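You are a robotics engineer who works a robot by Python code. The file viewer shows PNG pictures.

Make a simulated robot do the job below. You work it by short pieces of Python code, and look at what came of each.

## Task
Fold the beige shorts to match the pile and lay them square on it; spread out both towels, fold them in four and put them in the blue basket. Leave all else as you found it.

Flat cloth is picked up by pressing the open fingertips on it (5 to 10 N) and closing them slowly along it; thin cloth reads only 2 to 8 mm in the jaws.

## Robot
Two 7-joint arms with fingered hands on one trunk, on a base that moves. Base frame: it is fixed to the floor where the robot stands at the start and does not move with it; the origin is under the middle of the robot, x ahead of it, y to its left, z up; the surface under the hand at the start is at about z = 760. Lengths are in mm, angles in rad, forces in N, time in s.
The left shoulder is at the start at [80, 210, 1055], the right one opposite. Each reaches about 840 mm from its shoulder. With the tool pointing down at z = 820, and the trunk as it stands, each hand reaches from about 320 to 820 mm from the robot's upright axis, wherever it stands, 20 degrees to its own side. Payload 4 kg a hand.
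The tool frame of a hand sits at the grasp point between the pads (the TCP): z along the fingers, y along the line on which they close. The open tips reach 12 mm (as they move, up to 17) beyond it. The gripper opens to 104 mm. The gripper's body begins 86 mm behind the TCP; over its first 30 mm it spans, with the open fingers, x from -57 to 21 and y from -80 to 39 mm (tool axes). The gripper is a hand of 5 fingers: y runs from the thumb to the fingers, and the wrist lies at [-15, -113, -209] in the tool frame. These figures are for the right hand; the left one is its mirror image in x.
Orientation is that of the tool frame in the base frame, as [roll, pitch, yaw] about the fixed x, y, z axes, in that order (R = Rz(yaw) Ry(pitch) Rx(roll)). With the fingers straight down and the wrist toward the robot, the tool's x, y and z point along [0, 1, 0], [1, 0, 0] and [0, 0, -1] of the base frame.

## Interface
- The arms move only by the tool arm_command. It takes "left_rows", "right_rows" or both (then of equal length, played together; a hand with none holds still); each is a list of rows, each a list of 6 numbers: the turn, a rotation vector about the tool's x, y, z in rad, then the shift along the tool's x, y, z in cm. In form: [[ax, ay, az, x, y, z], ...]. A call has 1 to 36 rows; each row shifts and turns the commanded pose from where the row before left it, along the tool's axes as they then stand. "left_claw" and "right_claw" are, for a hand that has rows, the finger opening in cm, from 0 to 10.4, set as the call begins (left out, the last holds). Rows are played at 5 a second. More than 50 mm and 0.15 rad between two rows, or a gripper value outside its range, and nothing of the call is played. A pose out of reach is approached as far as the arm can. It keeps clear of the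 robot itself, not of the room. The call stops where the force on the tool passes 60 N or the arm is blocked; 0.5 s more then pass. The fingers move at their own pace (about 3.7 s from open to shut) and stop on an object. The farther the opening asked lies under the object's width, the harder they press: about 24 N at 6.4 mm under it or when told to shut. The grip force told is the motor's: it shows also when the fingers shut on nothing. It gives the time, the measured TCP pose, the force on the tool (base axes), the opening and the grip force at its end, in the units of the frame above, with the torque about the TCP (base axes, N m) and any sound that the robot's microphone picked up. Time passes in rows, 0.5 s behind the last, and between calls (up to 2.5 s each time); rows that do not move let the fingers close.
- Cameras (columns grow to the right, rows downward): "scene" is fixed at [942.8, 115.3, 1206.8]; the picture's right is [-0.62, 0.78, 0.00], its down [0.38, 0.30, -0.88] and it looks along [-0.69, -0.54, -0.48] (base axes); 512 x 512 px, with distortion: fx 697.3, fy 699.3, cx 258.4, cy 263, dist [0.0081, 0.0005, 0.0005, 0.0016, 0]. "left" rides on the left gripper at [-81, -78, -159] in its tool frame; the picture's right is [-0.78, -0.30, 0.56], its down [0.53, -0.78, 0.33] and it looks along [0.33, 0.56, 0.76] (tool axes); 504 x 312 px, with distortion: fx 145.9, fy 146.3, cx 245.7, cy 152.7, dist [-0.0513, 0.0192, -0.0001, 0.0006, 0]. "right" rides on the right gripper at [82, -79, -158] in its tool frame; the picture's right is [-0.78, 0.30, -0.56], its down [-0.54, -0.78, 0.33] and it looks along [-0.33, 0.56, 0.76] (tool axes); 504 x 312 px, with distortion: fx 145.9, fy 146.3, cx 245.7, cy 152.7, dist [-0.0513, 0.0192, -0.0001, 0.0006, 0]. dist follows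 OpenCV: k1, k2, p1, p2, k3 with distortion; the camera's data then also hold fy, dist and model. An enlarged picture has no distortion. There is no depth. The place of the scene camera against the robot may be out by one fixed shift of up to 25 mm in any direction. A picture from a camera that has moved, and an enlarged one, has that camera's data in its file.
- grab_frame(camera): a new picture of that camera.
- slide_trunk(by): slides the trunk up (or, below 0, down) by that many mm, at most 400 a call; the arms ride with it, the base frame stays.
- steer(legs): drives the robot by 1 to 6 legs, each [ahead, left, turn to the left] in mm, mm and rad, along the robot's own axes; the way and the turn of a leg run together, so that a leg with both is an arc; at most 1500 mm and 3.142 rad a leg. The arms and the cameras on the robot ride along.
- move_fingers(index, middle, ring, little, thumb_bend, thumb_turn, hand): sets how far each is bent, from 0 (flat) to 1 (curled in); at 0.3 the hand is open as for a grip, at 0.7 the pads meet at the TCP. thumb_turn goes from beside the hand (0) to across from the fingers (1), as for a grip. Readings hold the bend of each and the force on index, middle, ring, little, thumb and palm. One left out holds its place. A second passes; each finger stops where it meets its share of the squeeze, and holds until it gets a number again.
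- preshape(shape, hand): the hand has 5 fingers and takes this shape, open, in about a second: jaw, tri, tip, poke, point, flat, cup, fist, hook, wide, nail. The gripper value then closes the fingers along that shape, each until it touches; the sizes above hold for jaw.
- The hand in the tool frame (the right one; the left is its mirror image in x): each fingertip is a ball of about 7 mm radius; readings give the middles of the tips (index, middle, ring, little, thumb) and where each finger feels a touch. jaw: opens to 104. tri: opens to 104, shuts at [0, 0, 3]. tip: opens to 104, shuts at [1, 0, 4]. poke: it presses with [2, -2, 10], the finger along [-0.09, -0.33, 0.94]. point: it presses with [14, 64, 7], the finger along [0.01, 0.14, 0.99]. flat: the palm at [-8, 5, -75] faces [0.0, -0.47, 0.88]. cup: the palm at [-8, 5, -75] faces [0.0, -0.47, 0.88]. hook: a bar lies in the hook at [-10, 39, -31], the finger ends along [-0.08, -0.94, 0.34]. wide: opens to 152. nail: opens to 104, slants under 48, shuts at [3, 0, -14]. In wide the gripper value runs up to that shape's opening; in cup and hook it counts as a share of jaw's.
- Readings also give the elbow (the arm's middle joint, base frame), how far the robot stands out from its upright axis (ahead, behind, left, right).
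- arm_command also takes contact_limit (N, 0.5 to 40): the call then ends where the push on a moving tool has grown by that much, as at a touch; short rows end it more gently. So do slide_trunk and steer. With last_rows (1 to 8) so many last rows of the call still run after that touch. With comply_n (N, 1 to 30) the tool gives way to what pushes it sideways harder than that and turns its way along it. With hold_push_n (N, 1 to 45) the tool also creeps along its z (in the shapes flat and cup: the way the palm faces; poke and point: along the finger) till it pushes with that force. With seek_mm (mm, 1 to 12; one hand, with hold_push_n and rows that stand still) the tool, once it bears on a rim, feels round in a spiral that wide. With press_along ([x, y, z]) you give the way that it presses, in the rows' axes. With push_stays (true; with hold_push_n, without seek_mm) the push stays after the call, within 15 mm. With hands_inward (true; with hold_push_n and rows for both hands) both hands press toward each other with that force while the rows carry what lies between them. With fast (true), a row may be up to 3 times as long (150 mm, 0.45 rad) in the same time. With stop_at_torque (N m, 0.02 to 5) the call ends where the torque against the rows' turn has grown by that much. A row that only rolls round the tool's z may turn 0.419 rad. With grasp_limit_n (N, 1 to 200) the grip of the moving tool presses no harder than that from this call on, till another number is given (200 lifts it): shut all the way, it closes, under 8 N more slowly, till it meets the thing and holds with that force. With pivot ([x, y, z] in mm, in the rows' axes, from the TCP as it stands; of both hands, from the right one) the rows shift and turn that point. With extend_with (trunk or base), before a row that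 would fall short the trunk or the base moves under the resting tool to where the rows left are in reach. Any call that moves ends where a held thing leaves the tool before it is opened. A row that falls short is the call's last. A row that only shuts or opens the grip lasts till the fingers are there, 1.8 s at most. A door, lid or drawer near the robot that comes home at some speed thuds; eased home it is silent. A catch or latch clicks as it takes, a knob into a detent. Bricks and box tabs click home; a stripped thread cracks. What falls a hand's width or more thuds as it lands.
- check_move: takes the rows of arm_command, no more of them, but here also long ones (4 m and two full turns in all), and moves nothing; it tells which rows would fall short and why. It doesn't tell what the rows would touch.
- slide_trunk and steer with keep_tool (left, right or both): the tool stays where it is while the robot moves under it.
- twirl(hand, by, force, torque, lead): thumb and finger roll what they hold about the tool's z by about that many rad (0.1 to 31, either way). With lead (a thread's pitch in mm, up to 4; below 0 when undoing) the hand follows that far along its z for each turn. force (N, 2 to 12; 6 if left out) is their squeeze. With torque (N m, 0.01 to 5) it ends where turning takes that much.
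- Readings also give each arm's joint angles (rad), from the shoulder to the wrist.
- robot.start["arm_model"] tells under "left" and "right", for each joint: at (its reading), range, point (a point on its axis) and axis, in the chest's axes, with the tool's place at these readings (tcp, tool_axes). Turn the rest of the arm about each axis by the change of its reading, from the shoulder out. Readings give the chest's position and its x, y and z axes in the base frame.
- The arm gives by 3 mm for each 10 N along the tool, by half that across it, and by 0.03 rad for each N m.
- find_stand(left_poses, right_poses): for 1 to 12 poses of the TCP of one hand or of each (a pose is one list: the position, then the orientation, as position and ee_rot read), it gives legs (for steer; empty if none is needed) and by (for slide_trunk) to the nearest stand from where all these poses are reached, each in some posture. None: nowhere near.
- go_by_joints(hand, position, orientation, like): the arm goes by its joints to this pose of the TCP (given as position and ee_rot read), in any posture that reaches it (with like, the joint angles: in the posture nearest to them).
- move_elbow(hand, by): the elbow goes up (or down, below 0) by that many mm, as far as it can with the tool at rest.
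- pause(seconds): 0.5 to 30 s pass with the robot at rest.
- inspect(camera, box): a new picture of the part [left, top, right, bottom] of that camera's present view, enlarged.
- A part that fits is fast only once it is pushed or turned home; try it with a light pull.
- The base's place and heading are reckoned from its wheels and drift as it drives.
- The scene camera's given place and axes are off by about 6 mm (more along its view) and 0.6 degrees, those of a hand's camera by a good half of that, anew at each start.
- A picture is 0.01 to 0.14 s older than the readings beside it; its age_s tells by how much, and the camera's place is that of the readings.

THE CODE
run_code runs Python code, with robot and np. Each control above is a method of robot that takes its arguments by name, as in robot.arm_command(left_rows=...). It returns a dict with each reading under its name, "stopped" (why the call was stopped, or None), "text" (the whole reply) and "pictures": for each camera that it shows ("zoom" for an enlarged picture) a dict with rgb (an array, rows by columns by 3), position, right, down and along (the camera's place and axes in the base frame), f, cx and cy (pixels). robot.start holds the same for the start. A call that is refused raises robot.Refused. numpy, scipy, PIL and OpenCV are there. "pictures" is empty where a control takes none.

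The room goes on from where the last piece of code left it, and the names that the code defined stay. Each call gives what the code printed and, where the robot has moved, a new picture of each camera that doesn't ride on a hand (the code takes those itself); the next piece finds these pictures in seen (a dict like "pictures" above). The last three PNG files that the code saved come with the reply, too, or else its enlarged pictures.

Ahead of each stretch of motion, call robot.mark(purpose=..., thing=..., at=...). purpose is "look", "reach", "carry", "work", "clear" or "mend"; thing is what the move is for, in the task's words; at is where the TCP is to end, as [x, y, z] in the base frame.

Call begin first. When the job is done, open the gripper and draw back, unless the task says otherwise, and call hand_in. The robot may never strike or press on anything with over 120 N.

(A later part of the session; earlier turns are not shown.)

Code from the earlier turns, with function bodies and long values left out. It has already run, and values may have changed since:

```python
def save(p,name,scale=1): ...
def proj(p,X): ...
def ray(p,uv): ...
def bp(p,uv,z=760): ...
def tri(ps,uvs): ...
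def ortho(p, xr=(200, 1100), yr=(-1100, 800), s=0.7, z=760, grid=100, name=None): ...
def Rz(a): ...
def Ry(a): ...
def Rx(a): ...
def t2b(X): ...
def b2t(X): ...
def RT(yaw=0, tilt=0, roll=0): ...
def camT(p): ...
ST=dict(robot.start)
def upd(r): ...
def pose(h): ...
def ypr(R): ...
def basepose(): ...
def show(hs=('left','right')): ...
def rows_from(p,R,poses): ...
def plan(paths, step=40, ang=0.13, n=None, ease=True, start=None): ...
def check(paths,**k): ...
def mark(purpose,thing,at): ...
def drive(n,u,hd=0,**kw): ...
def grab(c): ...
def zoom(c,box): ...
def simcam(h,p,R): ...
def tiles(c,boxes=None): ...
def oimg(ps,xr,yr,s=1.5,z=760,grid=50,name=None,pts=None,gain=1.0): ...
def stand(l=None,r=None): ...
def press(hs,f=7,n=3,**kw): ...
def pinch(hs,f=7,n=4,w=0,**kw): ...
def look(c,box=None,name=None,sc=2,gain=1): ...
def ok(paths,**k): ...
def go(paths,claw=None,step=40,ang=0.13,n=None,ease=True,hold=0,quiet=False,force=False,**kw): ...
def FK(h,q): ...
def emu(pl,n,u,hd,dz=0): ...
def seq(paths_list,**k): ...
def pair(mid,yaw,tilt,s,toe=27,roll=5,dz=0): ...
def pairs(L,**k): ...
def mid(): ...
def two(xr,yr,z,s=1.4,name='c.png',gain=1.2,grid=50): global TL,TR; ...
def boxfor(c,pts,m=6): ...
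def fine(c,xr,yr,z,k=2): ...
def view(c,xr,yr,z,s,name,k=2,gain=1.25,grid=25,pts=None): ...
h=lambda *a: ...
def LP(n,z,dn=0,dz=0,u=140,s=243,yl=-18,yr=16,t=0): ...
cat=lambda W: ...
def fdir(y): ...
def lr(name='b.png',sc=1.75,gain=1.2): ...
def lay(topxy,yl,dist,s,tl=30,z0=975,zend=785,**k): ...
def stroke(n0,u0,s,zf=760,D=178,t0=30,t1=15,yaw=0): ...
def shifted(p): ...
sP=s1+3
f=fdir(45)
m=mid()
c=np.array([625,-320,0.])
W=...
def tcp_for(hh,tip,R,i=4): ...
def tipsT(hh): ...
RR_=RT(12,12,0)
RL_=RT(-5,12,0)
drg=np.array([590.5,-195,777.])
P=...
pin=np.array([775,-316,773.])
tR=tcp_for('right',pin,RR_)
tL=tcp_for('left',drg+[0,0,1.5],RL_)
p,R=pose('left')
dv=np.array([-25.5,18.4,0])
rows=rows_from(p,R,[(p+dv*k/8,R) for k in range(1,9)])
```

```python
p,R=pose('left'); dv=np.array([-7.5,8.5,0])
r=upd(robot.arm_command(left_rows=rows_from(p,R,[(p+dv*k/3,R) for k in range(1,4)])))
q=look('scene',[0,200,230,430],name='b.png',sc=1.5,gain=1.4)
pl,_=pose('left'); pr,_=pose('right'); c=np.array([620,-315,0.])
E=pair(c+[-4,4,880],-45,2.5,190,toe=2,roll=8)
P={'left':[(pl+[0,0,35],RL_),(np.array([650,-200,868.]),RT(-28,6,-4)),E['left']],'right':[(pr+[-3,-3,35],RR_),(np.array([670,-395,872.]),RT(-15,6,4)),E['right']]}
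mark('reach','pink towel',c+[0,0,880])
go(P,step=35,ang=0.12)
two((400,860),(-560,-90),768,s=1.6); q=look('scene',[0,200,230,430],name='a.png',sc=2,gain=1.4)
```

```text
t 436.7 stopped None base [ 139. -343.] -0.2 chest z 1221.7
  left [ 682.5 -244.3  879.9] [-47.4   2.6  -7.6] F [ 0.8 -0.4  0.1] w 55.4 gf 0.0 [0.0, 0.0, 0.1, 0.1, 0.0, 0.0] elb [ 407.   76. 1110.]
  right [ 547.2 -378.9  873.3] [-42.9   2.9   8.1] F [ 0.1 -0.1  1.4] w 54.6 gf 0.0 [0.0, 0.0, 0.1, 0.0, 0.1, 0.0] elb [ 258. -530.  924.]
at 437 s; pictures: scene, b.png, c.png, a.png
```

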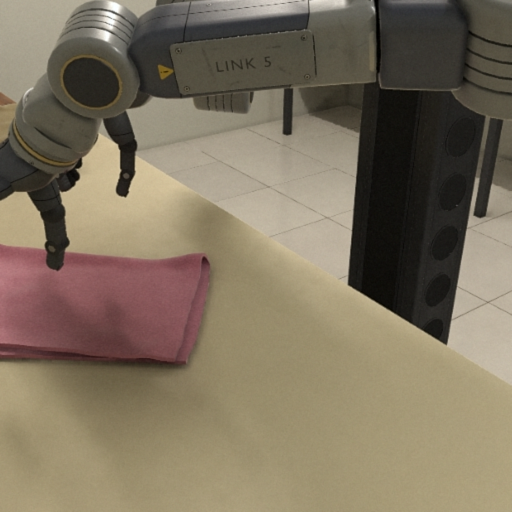

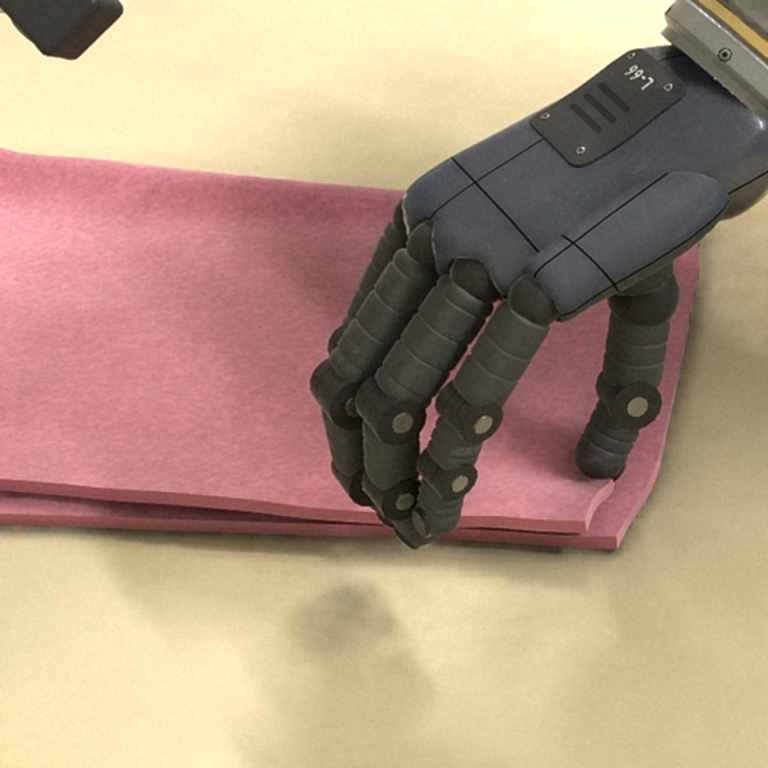

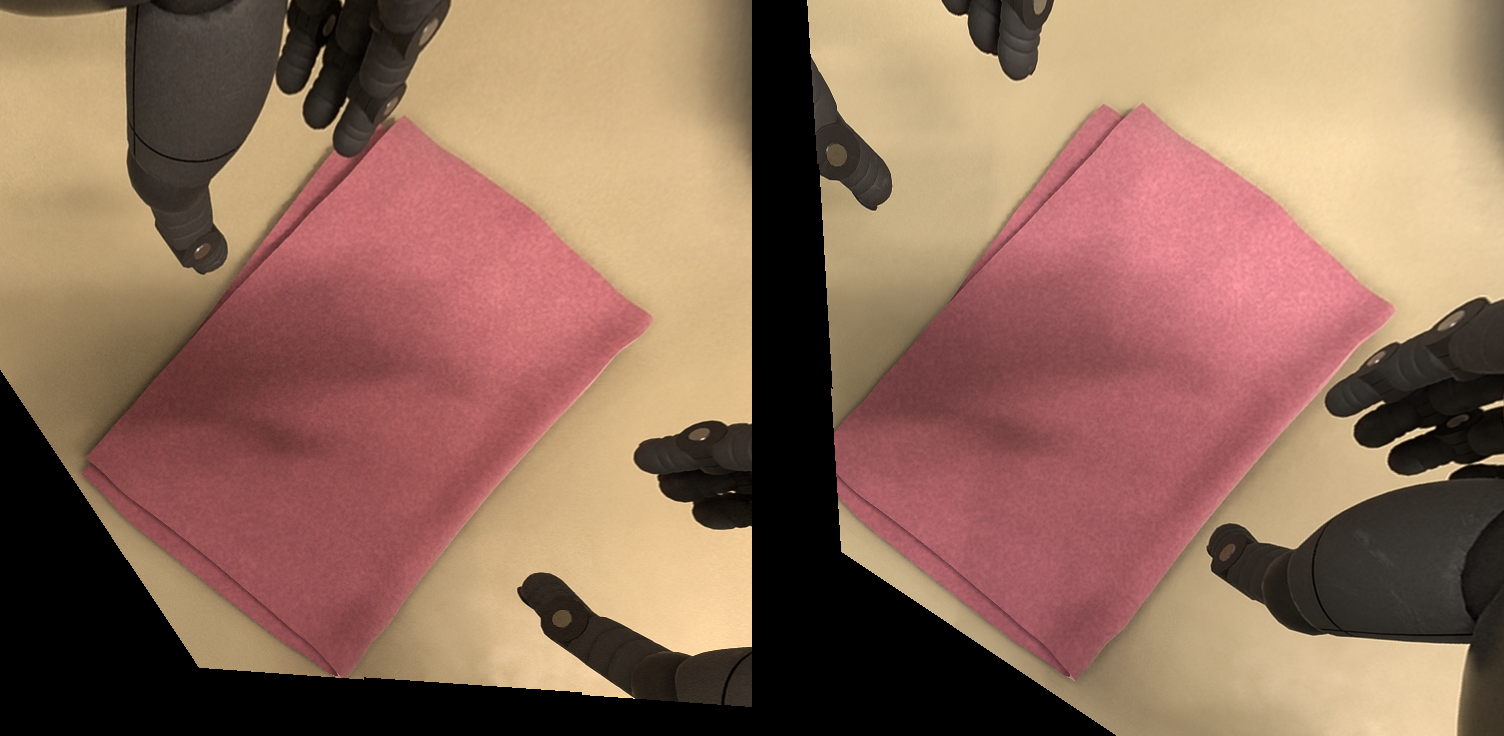

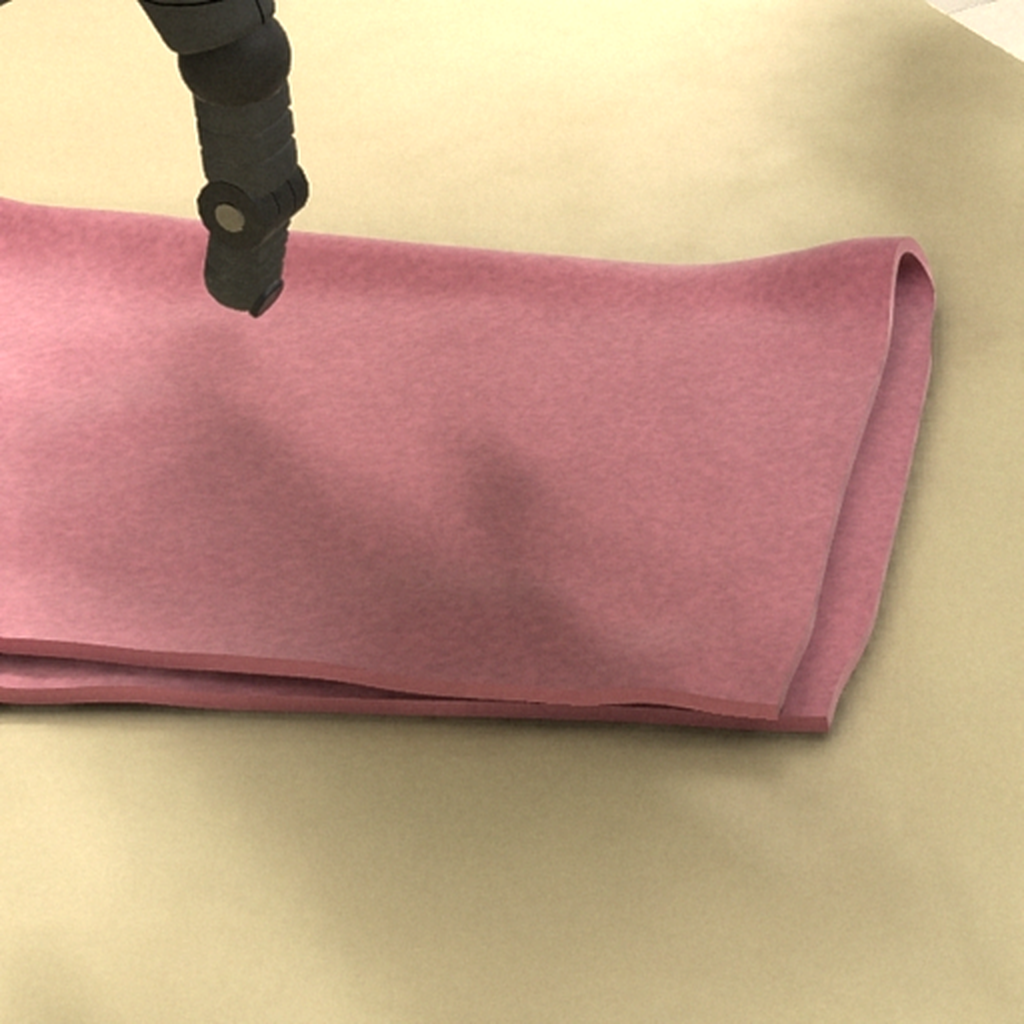

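```python
pL=np.array([664.4,-264.6,779]); pR=np.array([574.6,-378.6,779])
m2=(pL+pR)/2; s2=np.linalg.norm(pL-pR); y2=-np.degrees(np.arctan2(pL[0]-pR[0],pL[1]-pR[1])); print(m2,s2,y2)
KP=dict(toe=3.5,roll=11)
A=pairs([(m2+[0,0,40],y2,2.5,s2),(m2,y2,2.5,s2)],**KP)
mark('reach','pink towel',m2)
go(A,claw={'left':5.6,'right':5.6},step=35)
press(('left','right'),8,n=3)
pinch(('left','right'),8,n=3)
print(ST['left_fingertips'],ST['right_fingertips'])
a,b=lr(sc=1.9,gain=1.1); two((400,860),(-560,-90),768,s=1.6)
```

```text
[ 619.5 -321.6  779. ] 145.1207772856802 -38.228186569062714
t 438.2 stopped None base [ 139. -343.] -0.2 chest z 1222.9
  left [ 664.7 -264.6  779.9] [-41.4   2.4 -10.7] F [ 1.8 -0.8  2. ] w 55.4 gf 0.1 [0.0, 0.0, 0.1, 0.0, 0.1, 0.0] elb [ 395.   53. 1061.]
  right [ 574.2 -378.2  779.9] [-34.8   2.4  10.8] F [0.2 1.2 0. ] w 56.0 gf 0.0 [0.1, 0.1, 0.0, 0.0, 0.1, 0.1] elb [ 224. -552.  922.]
t 439.4 stopped None base [ 139. -343.] -0.2 chest z 1222.8
  left [ 665.  -265.3  778.3] [-41.3   2.5 -10.6] F [1.4 0.1 7.9] w 56.3 gf 0.1 [0.1, 0.0, 0.0, 0.0, 0.0, 0.1] elb [ 397.   51. 1060.]
  right [ 575.  -378.2  778. ] [-34.9   2.4  10.8] F [-2.6  1.7  6.8] w 56.0 gf 0.0 [0.1, 0.1, 0.0, 0.0, 0.1, 0.0] elb [ 223. -551.  922.]
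t 442.9 stopped None base [ 139. -343.] -0.2 chest z 1222.7
  left [ 664.7 -266.2  778.2] [-41.5   2.5 -10.6] F [ 0.2 -1.4  7.7] w 0.0 gf 24.1 [0.0, 0.1, 0.0, 0.1, 0.0, 0.0] elb [ 396.   51. 1060.]
  right [ 575.8 -378.1  778.5] [-34.8   2.6  10.9] F [-2.5 -0.2  8.2] w 0.0 gf 24.1 [0.0, 0.1, 0.0, 0.0, 0.1, 0.0] elb [ 224. -551.  922.]
[[-7.3, 1.0, 3.9], [12.9, 2.4, 2.9], [28.0, 0.5, -0.2], [40.9, 1.0, -12.0], [-1.0, -16.7, 2.5]] [[7.6, 3.6, 5.0], [-10.7, 6.0, 3.8], [-29.2, -0.1, 0.1], [-43.1, 2.4, -11.2], [1.5, -14.5, 3.0]]
at 443 s; pictures: scene, b.png, c.png
```

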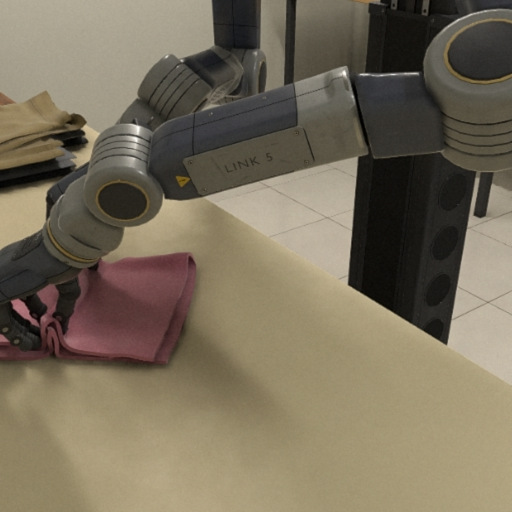

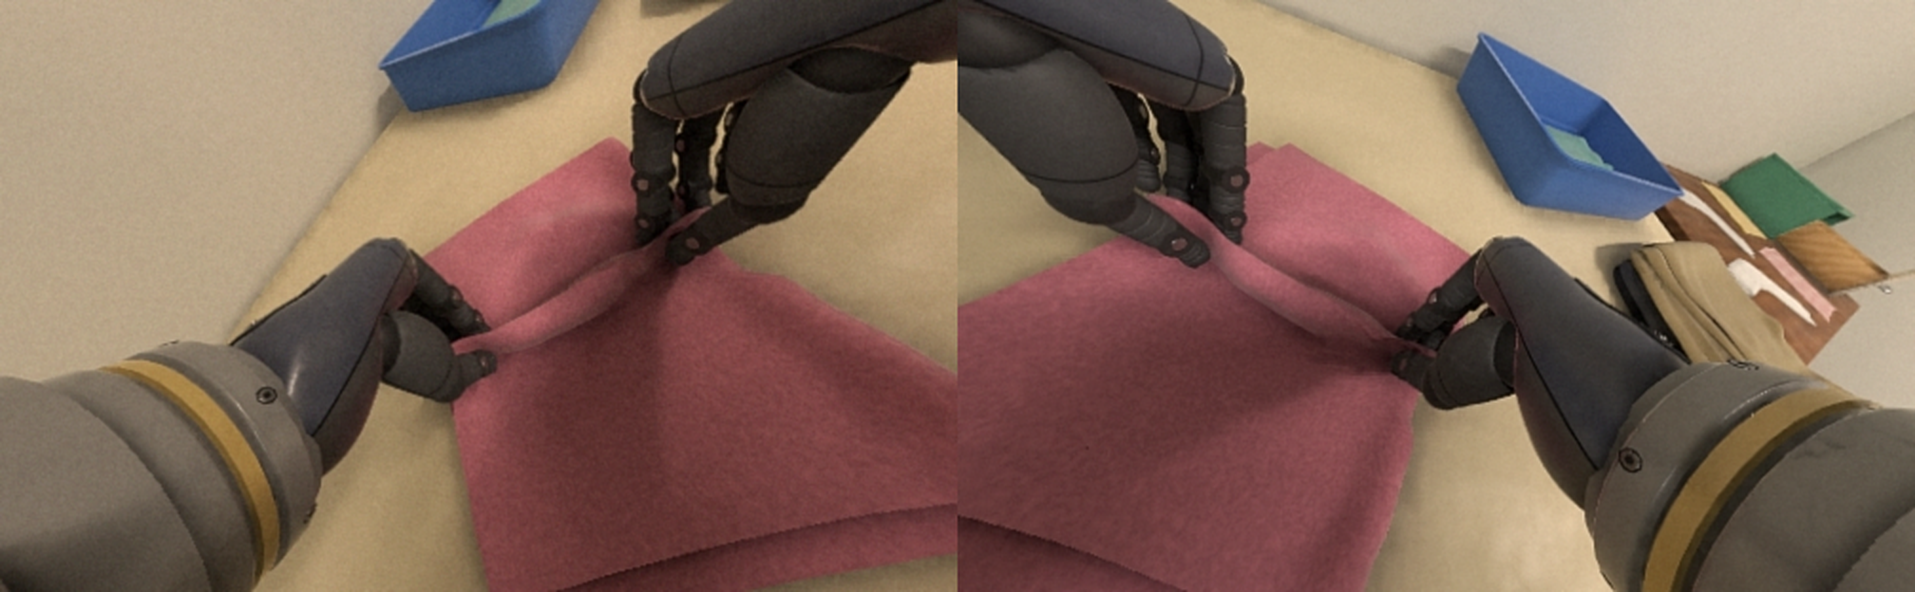

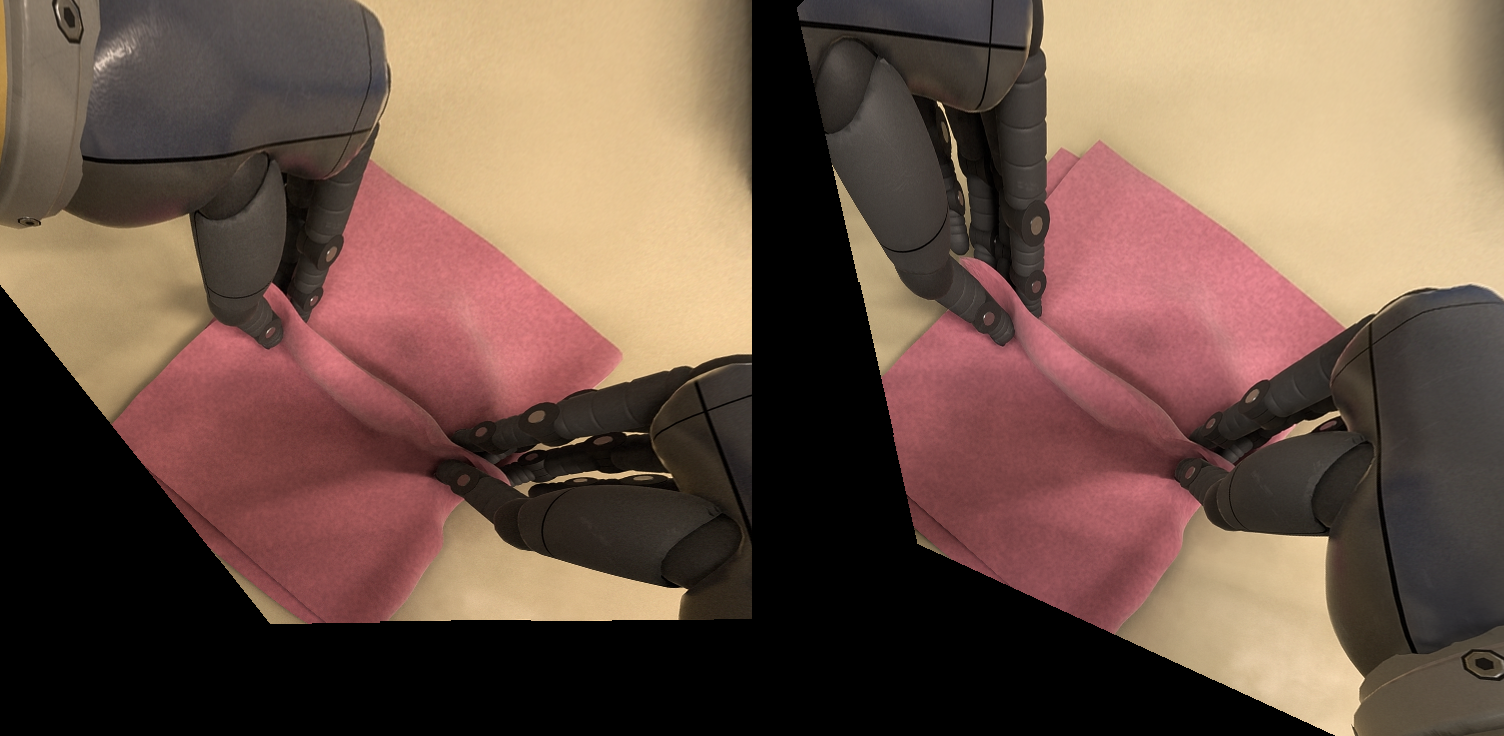

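```python
sQ=s2+1; top=np.array([715,-335,930.])
B=pairs([(m2+[0,0,75],y2,2.5,sQ),(m2+[3,0,142],y2+3,4,sQ),((m2+top)/2+[0,0,78],-19,15,sQ),(top,0,30,sQ)],**KP)
mark('work','pink towel',top)
go(B,step=21,ang=0.09)
print(ST['left_fingertips'],ST['right_fingertips'])
a,b=lr(sc=1.9,gain=1.1); q=look('scene',[0,130,300,430],name='a.png',sc=2,gain=1.4)
```

```text
t 446.8 stopped None base [ 139. -343.] -0.2 chest z 1221.2
  left [ 714.4 -261.1  925.7] [-3.8 30.  -9.5] F [ 0.2 -0.6 -2.1] w 0.0 gf 24.2 [0.0, 0.1, 0.0, 0.1, 0.1, 0.0] elb [315.  13. 974.]
  right [ 714.7 -408.3  925. ] [ 3.9 29.5  8.9] F [-1.6  1.2 -0.5] w 0.0 gf 23.6 [0.0, 0.0, 0.0, 0.1, 0.0, 0.0] elb [ 255. -548.  923.]
[[-6.8, 1.9, 4.0], [12.6, 2.6, 5.3], [28.0, 0.5, -0.2], [40.9, 1.0, -12.0], [1.1, -15.0, 2.9]] [[7.5, 7.4, 5.3], [-10.2, 5.6, 3.6], [-26.8, -3.1, -0.8], [-43.1, 2.4, -11.2], [4.2, -11.9, 3.7]]
at 448 s; pictures: scene, b.png, a.png
```

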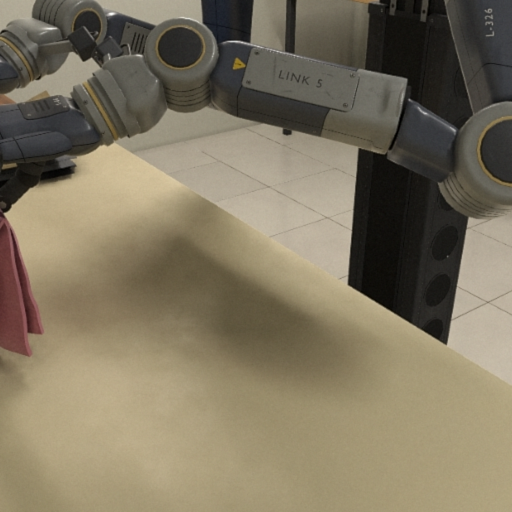

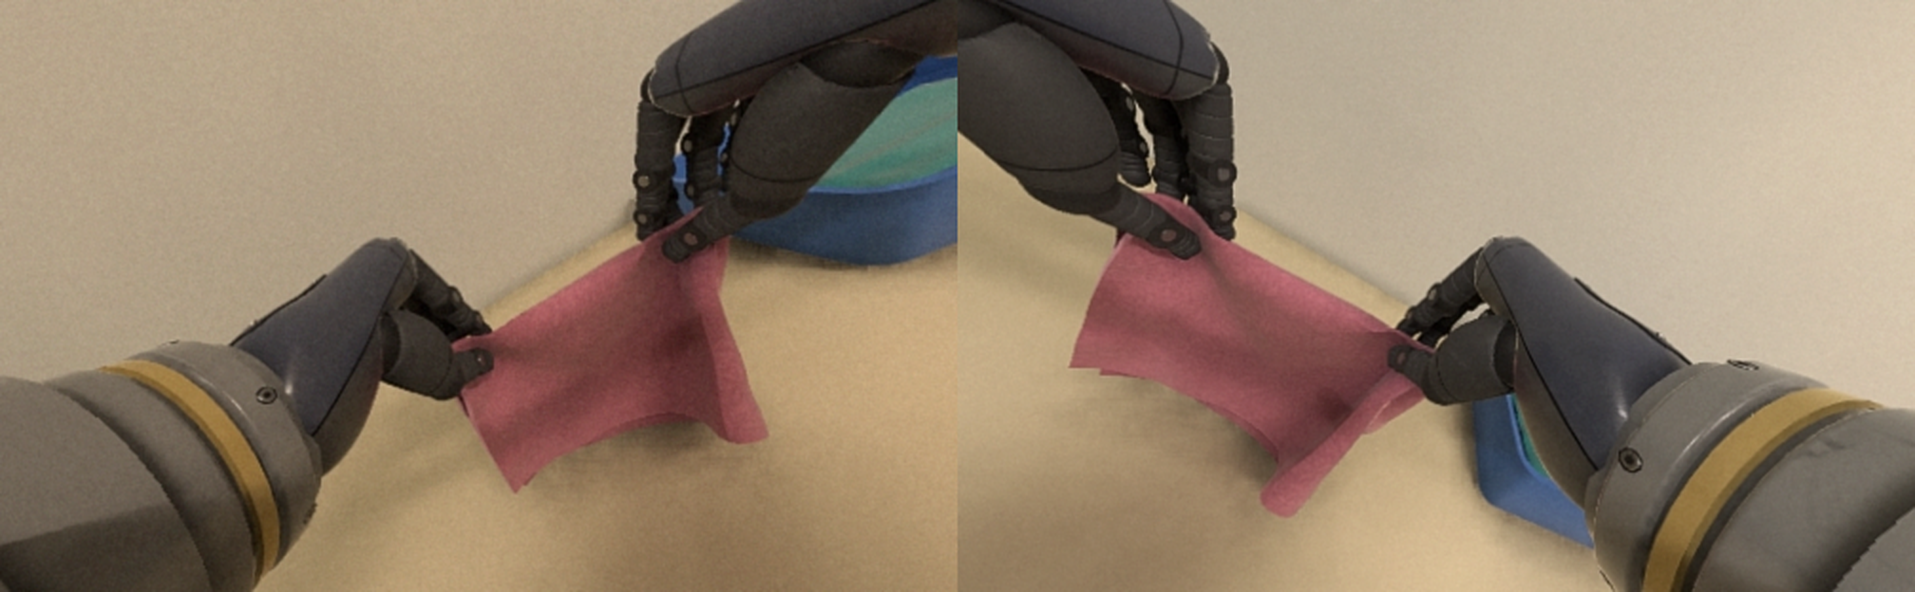

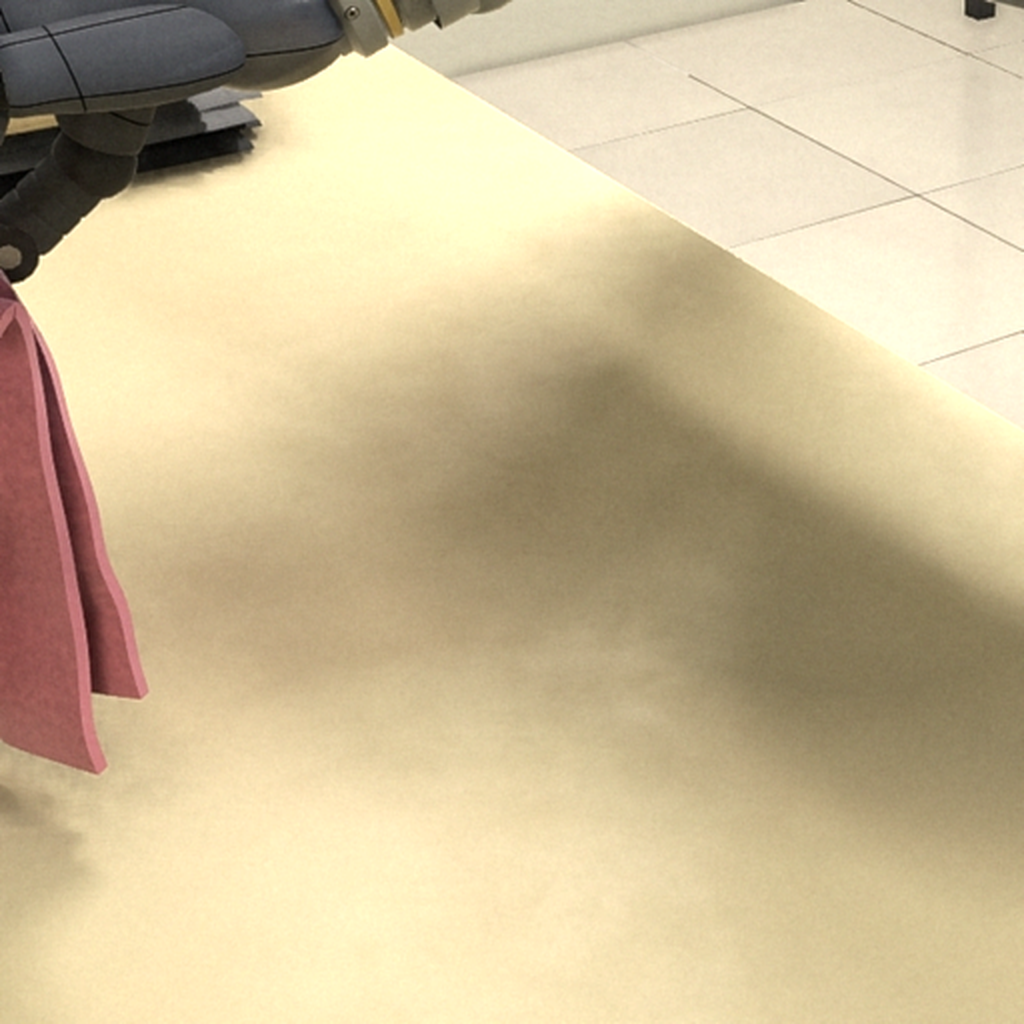

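```python
k=1/1.9; off=504*1.9
for uvL,uvR in [((517,491),(1071-off,367)),((768,436),(1293-off,514)),((727,441),(1262-off,497))]:
    X,e=tri([a,b],[np.array(uvL)*k,np.array(uvR)*k]); print(np.round(X),np.round(e,1),np.round(X-mid()))
L=[(np.array([742,-335,925.]),0,36,sQ)]+stroke(748,-335,sQ,zf=765,D=228,t0=36,t1=14)
L[-1]=(np.array([520,-335,789.]),0,14,sQ)
B=pairs(L,**KP); print(ok(B,step=18))
mark('work','pink towel',L[-1][0])
go(B,step=19,ang=0.08)
print(ST['left_fingertips'],ST['right_fingertips'])
a,b=lr(sc=1.9,gain=1.1); two((450,750),(-505,-165),775,s=2.2); q=look('scene',[0,160,200,360],name='a.png',sc=2,gain=1.4)
```

```text
[ 654. -243.  842.] [3.1 3.1] [-61.  92. -83.]
[ 641. -389.  817.] [1.7 1.7] [ -74.  -54. -109.]
[ 639. -366.  830.] [3. 3.] [-76. -32. -95.]
(True, 'every row is in reach\nleft ')
t 452.0 stopped None base [ 139. -343.] -0.2 chest z 1221.9
  left [ 519.6 -261.9  790.3] [ -3.4  13.9 -10.2] F [ 3.4 -1.   1.8] w 0.0 gf 23.7 [0.0, 0.0, 0.0, 0.0, 0.0, 0.0] elb [225.  64. 992.]
  right [ 520.4 -407.8  790.4] [ 3.6 14.1 10.2] F [-0.9  1.9  1.8] w 0.0 gf 24.1 [0.0, 0.0, 0.0, 0.0, 0.0, 0.0] elb [  82. -575.  955.]
[[-6.8, 1.9, 4.0], [13.3, 2.3, 4.2], [28.0, 0.5, -0.2], [40.9, 1.0, -12.0], [1.1, -15.0, 2.9]] [[7.2, 5.8, 5.1], [-9.7, 4.7, 3.9], [-26.8, -3.1, -0.8], [-43.1, 2.4, -11.2], [5.5, -12.3, 4.1]]
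at 452 s; pictures: scene, b.png, c.png, a.png
```

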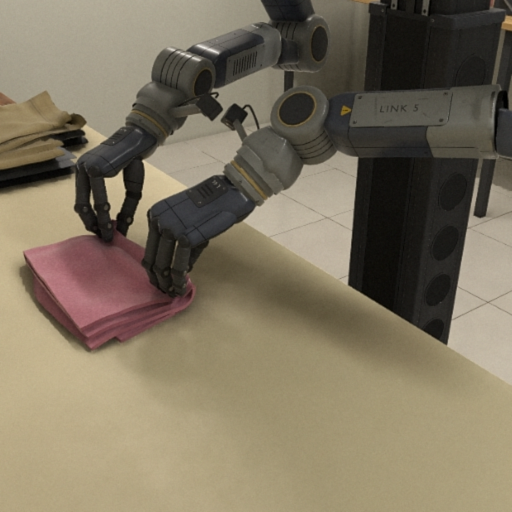

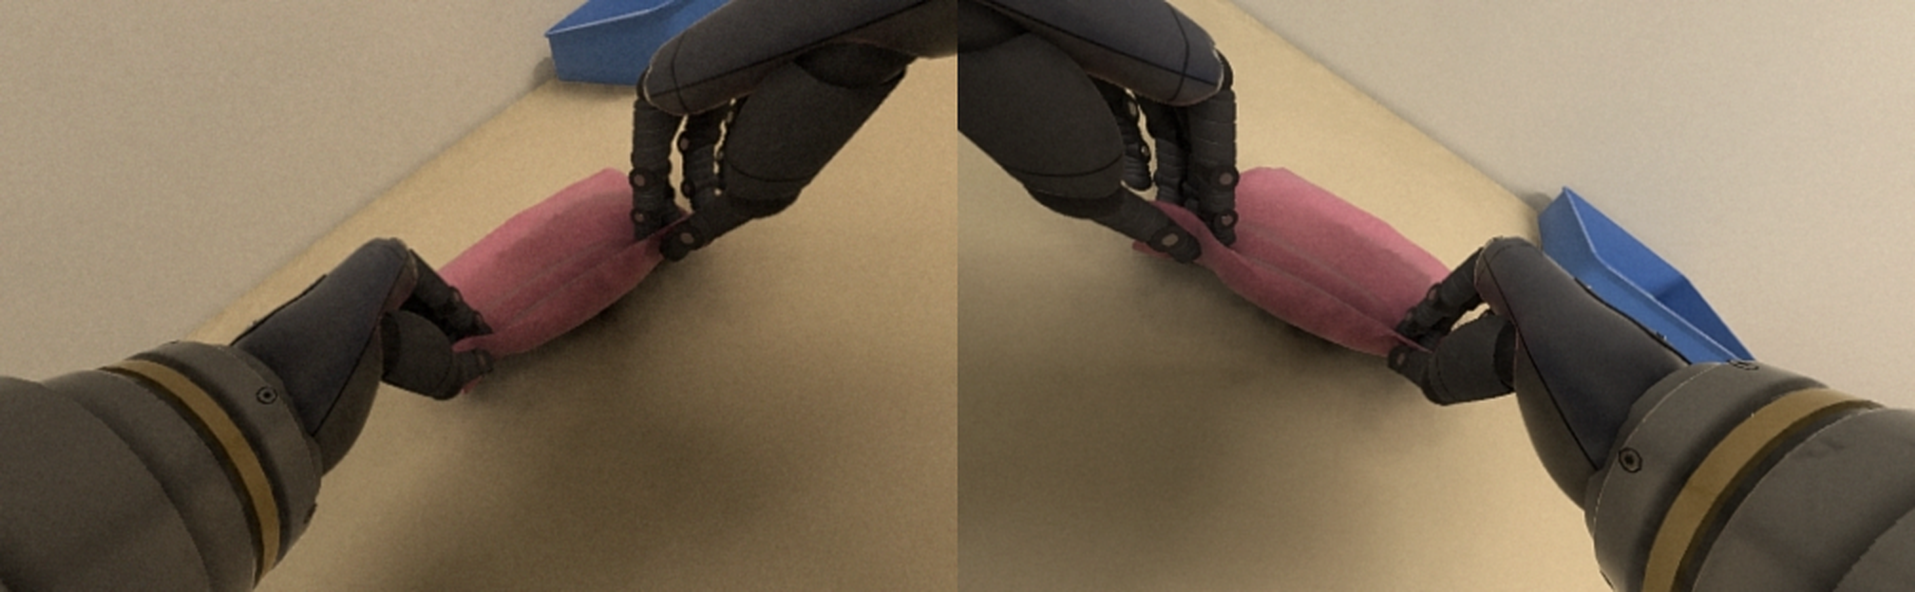

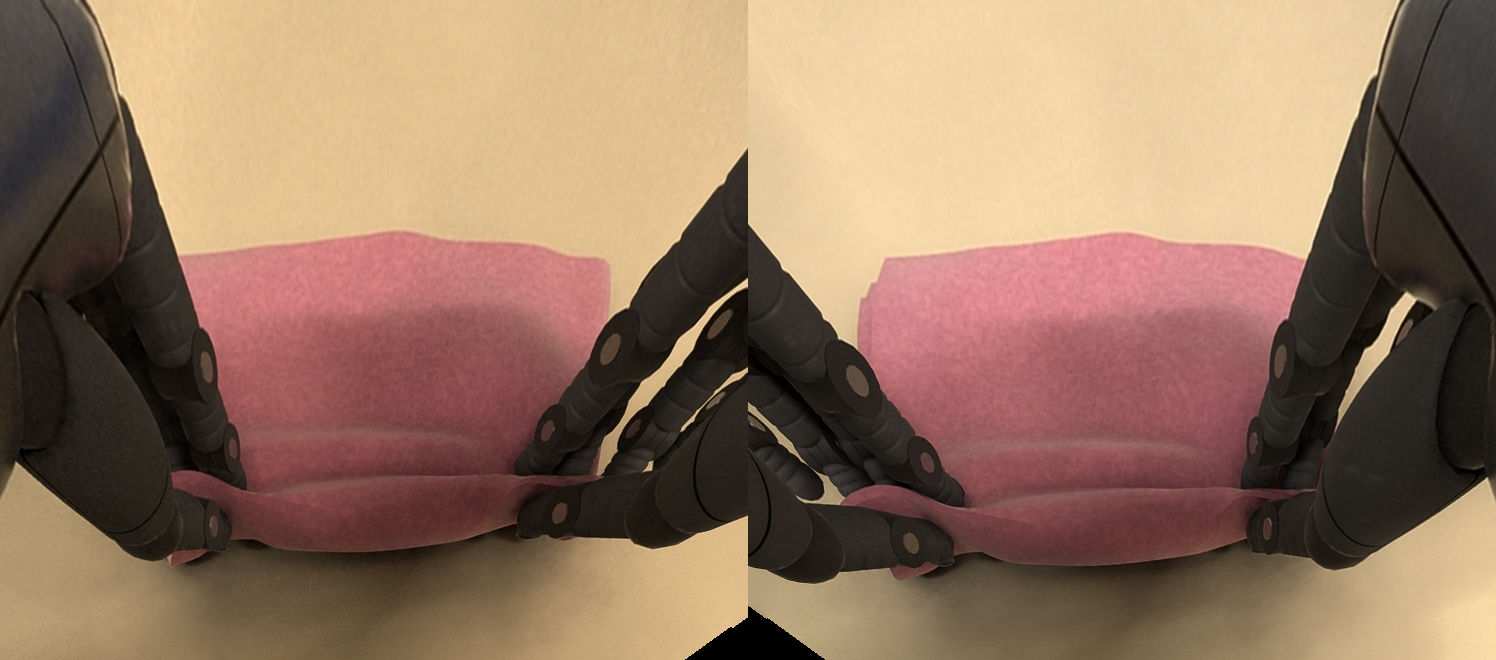

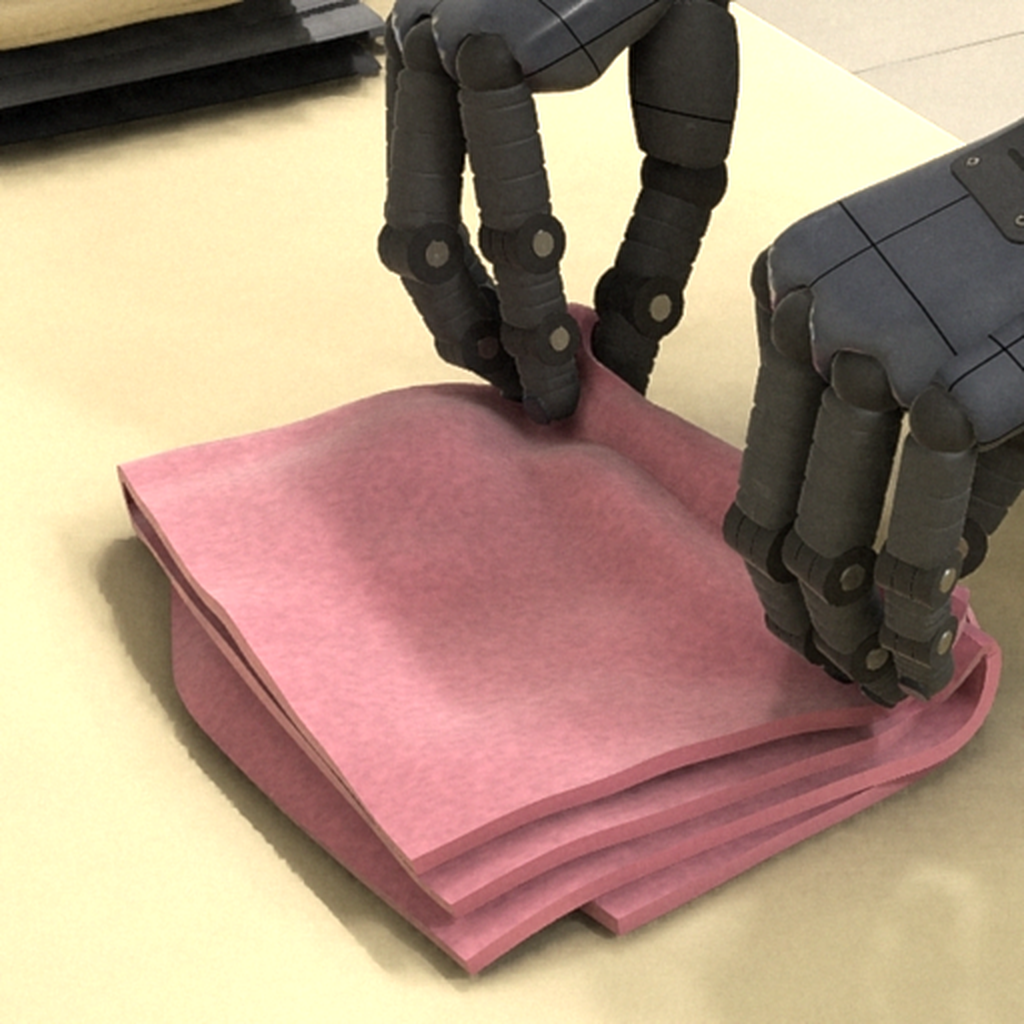

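```python
q=look('scene',[10,235,100,325],name='a.png',sc=2,gain=1.7)
q=look('left',[290,75,400,150],name='b.png',sc=2,gain=1.7)
```

```text
at 452 s; pictures: a.png, b.png
```

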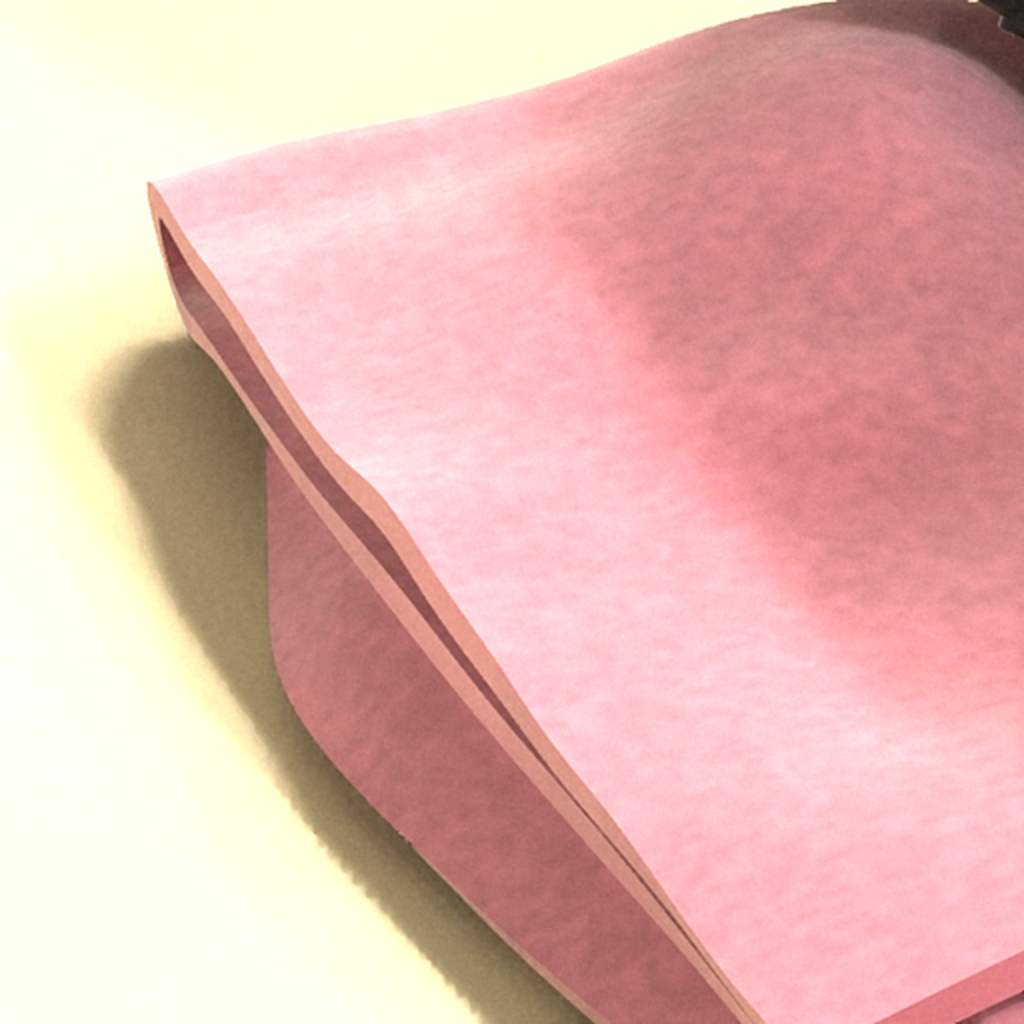

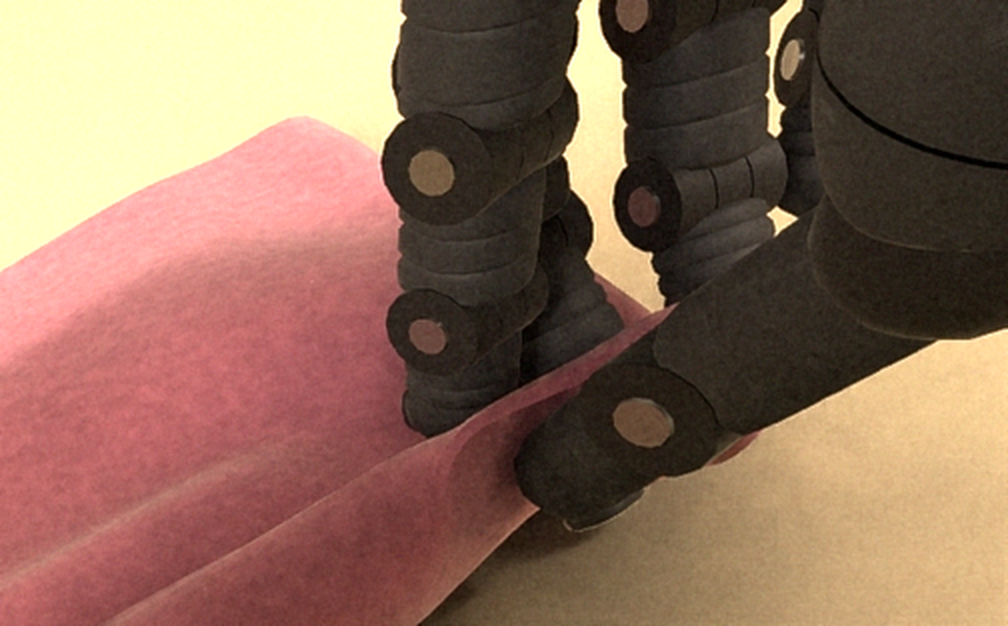

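```python
sQ=s2+4
B=pairs([(np.array([555,-338,850.]),0,12,sQ-2),(np.array([585,-365,925.]),0,8,sQ),(np.array([592,-432,1003.]),0,3,sQ)],**KP)
mark('carry','pink towel',[690,-757,1003])
go(B,step=25)
print(ST['left_fingertips'],ST['right_fingertips'])
a,b=lr(sc=1.9,gain=1.1); q=look('scene',[0,0,260,260],name='a.png',sc=2,gain=1.4)
```

```text
t 454.8 stopped None base [ 139. -343.] -0.2 chest z 1221.9
  left [ 592.4 -359.4 1002.1] [ -3.5   3.2 -10.6] F [ 1.  -1.7  0.2] w 0.0 gf 24.1 [0.0, 0.0, 0.0, 0.1, 0.0, 0.1] elb [ 435.  -54. 1027.]
  right [ 591.6 -507.6 1001.7] [ 3.6  3.  10.9] F [-1.6  2.7 -1. ] w 0.0 gf 23.9 [0.0, 0.0, 0.0, 0.0, 0.1, 0.0] elb [ 319. -555.  939.]
[[-6.8, 1.9, 4.0], [13.3, 2.3, 4.2], [27.4, -2.3, -0.2], [40.9, 1.0, -12.0], [1.1, -15.0, 2.9]] [[7.2, 5.8, 5.1], [-9.7, 4.7, 3.9], [-27.3, -4.1, -2.3], [-43.1, 2.4, -11.2], [5.6, -13.3, 3.8]]
at 456 s; pictures: scene, b.png, a.png
```

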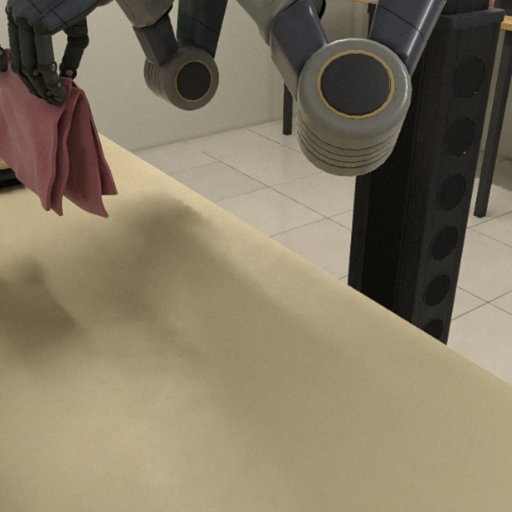

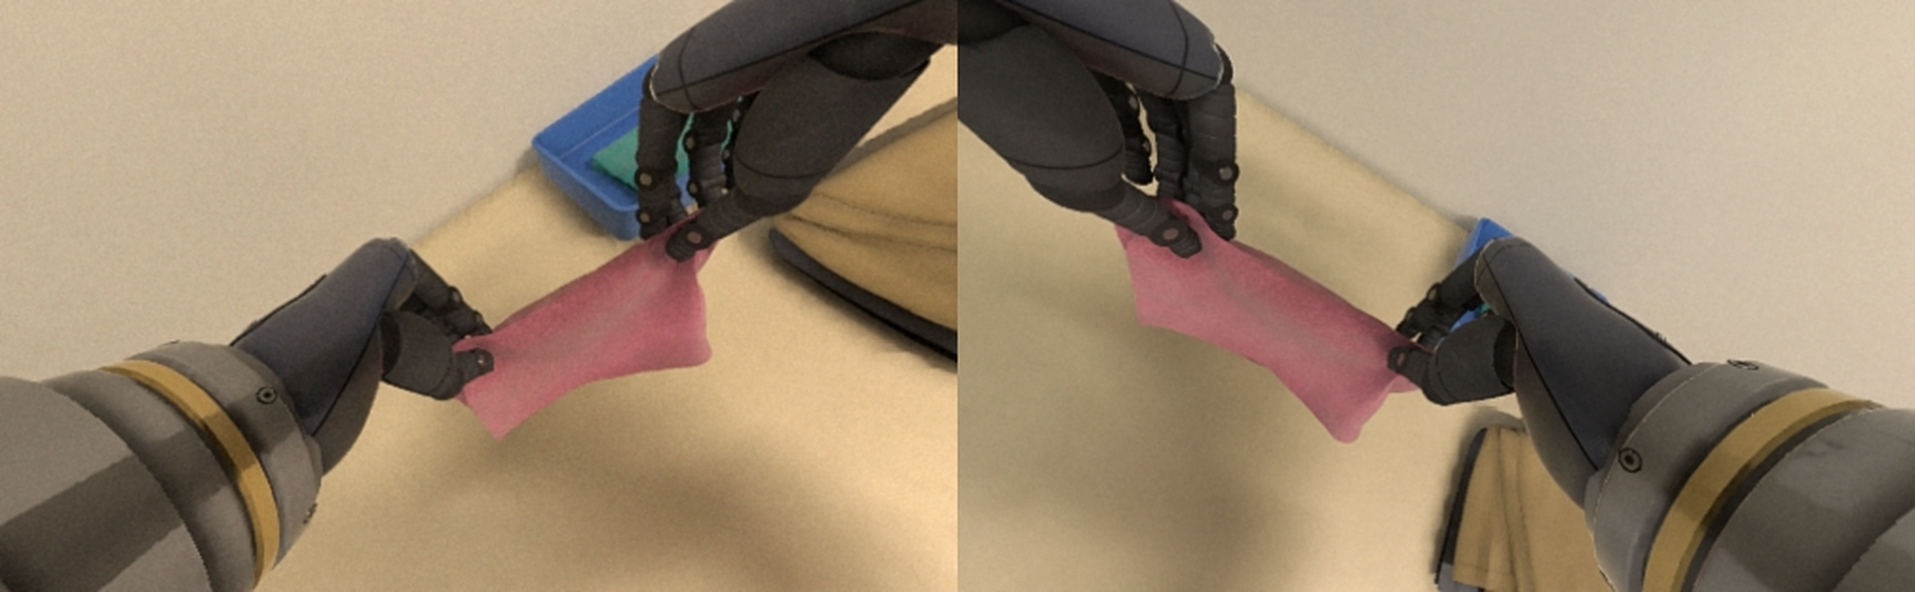

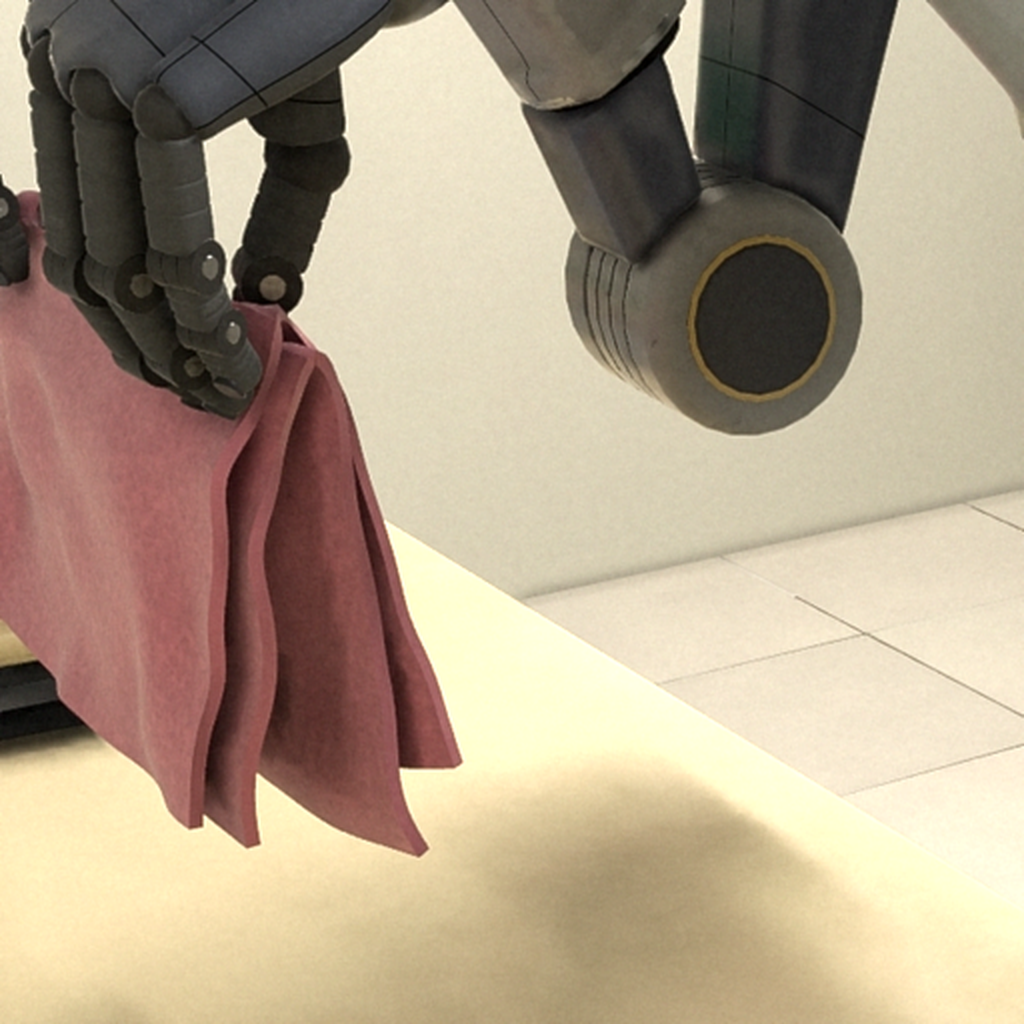

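```python
drive(235,-665,0)
a,b=lr(sc=1.9,gain=1.2); two((560,1060),(-1030,-520),837,s=1.45)
```

```text
leg [ 9.63060e+01 -3.21937e+02  4.00000e-03]
t 459.0 stopped None base [ 235. -661.] 0.1 chest z 1221.8
  left [ 688.5 -684.4 1001.4] [ -3.5   2.8 -10.4] F [ 0.7 -2.3  1.8] w 0.0 gf 24.0 [0.1, 0.0, 0.0, 0.0, 0.1, 0.0] elb [ 531. -379. 1027.]
  right [ 688.3 -832.5 1001.1] [ 3.6  3.  10.9] F [-1.3  3.7 -1.6] w 0.0 gf 24.5 [0.0, 0.1, 0.0, 0.0, 0.0, 0.1] elb [ 414. -879.  939.]
at 461 s; pictures: scene, b.png, c.png
```

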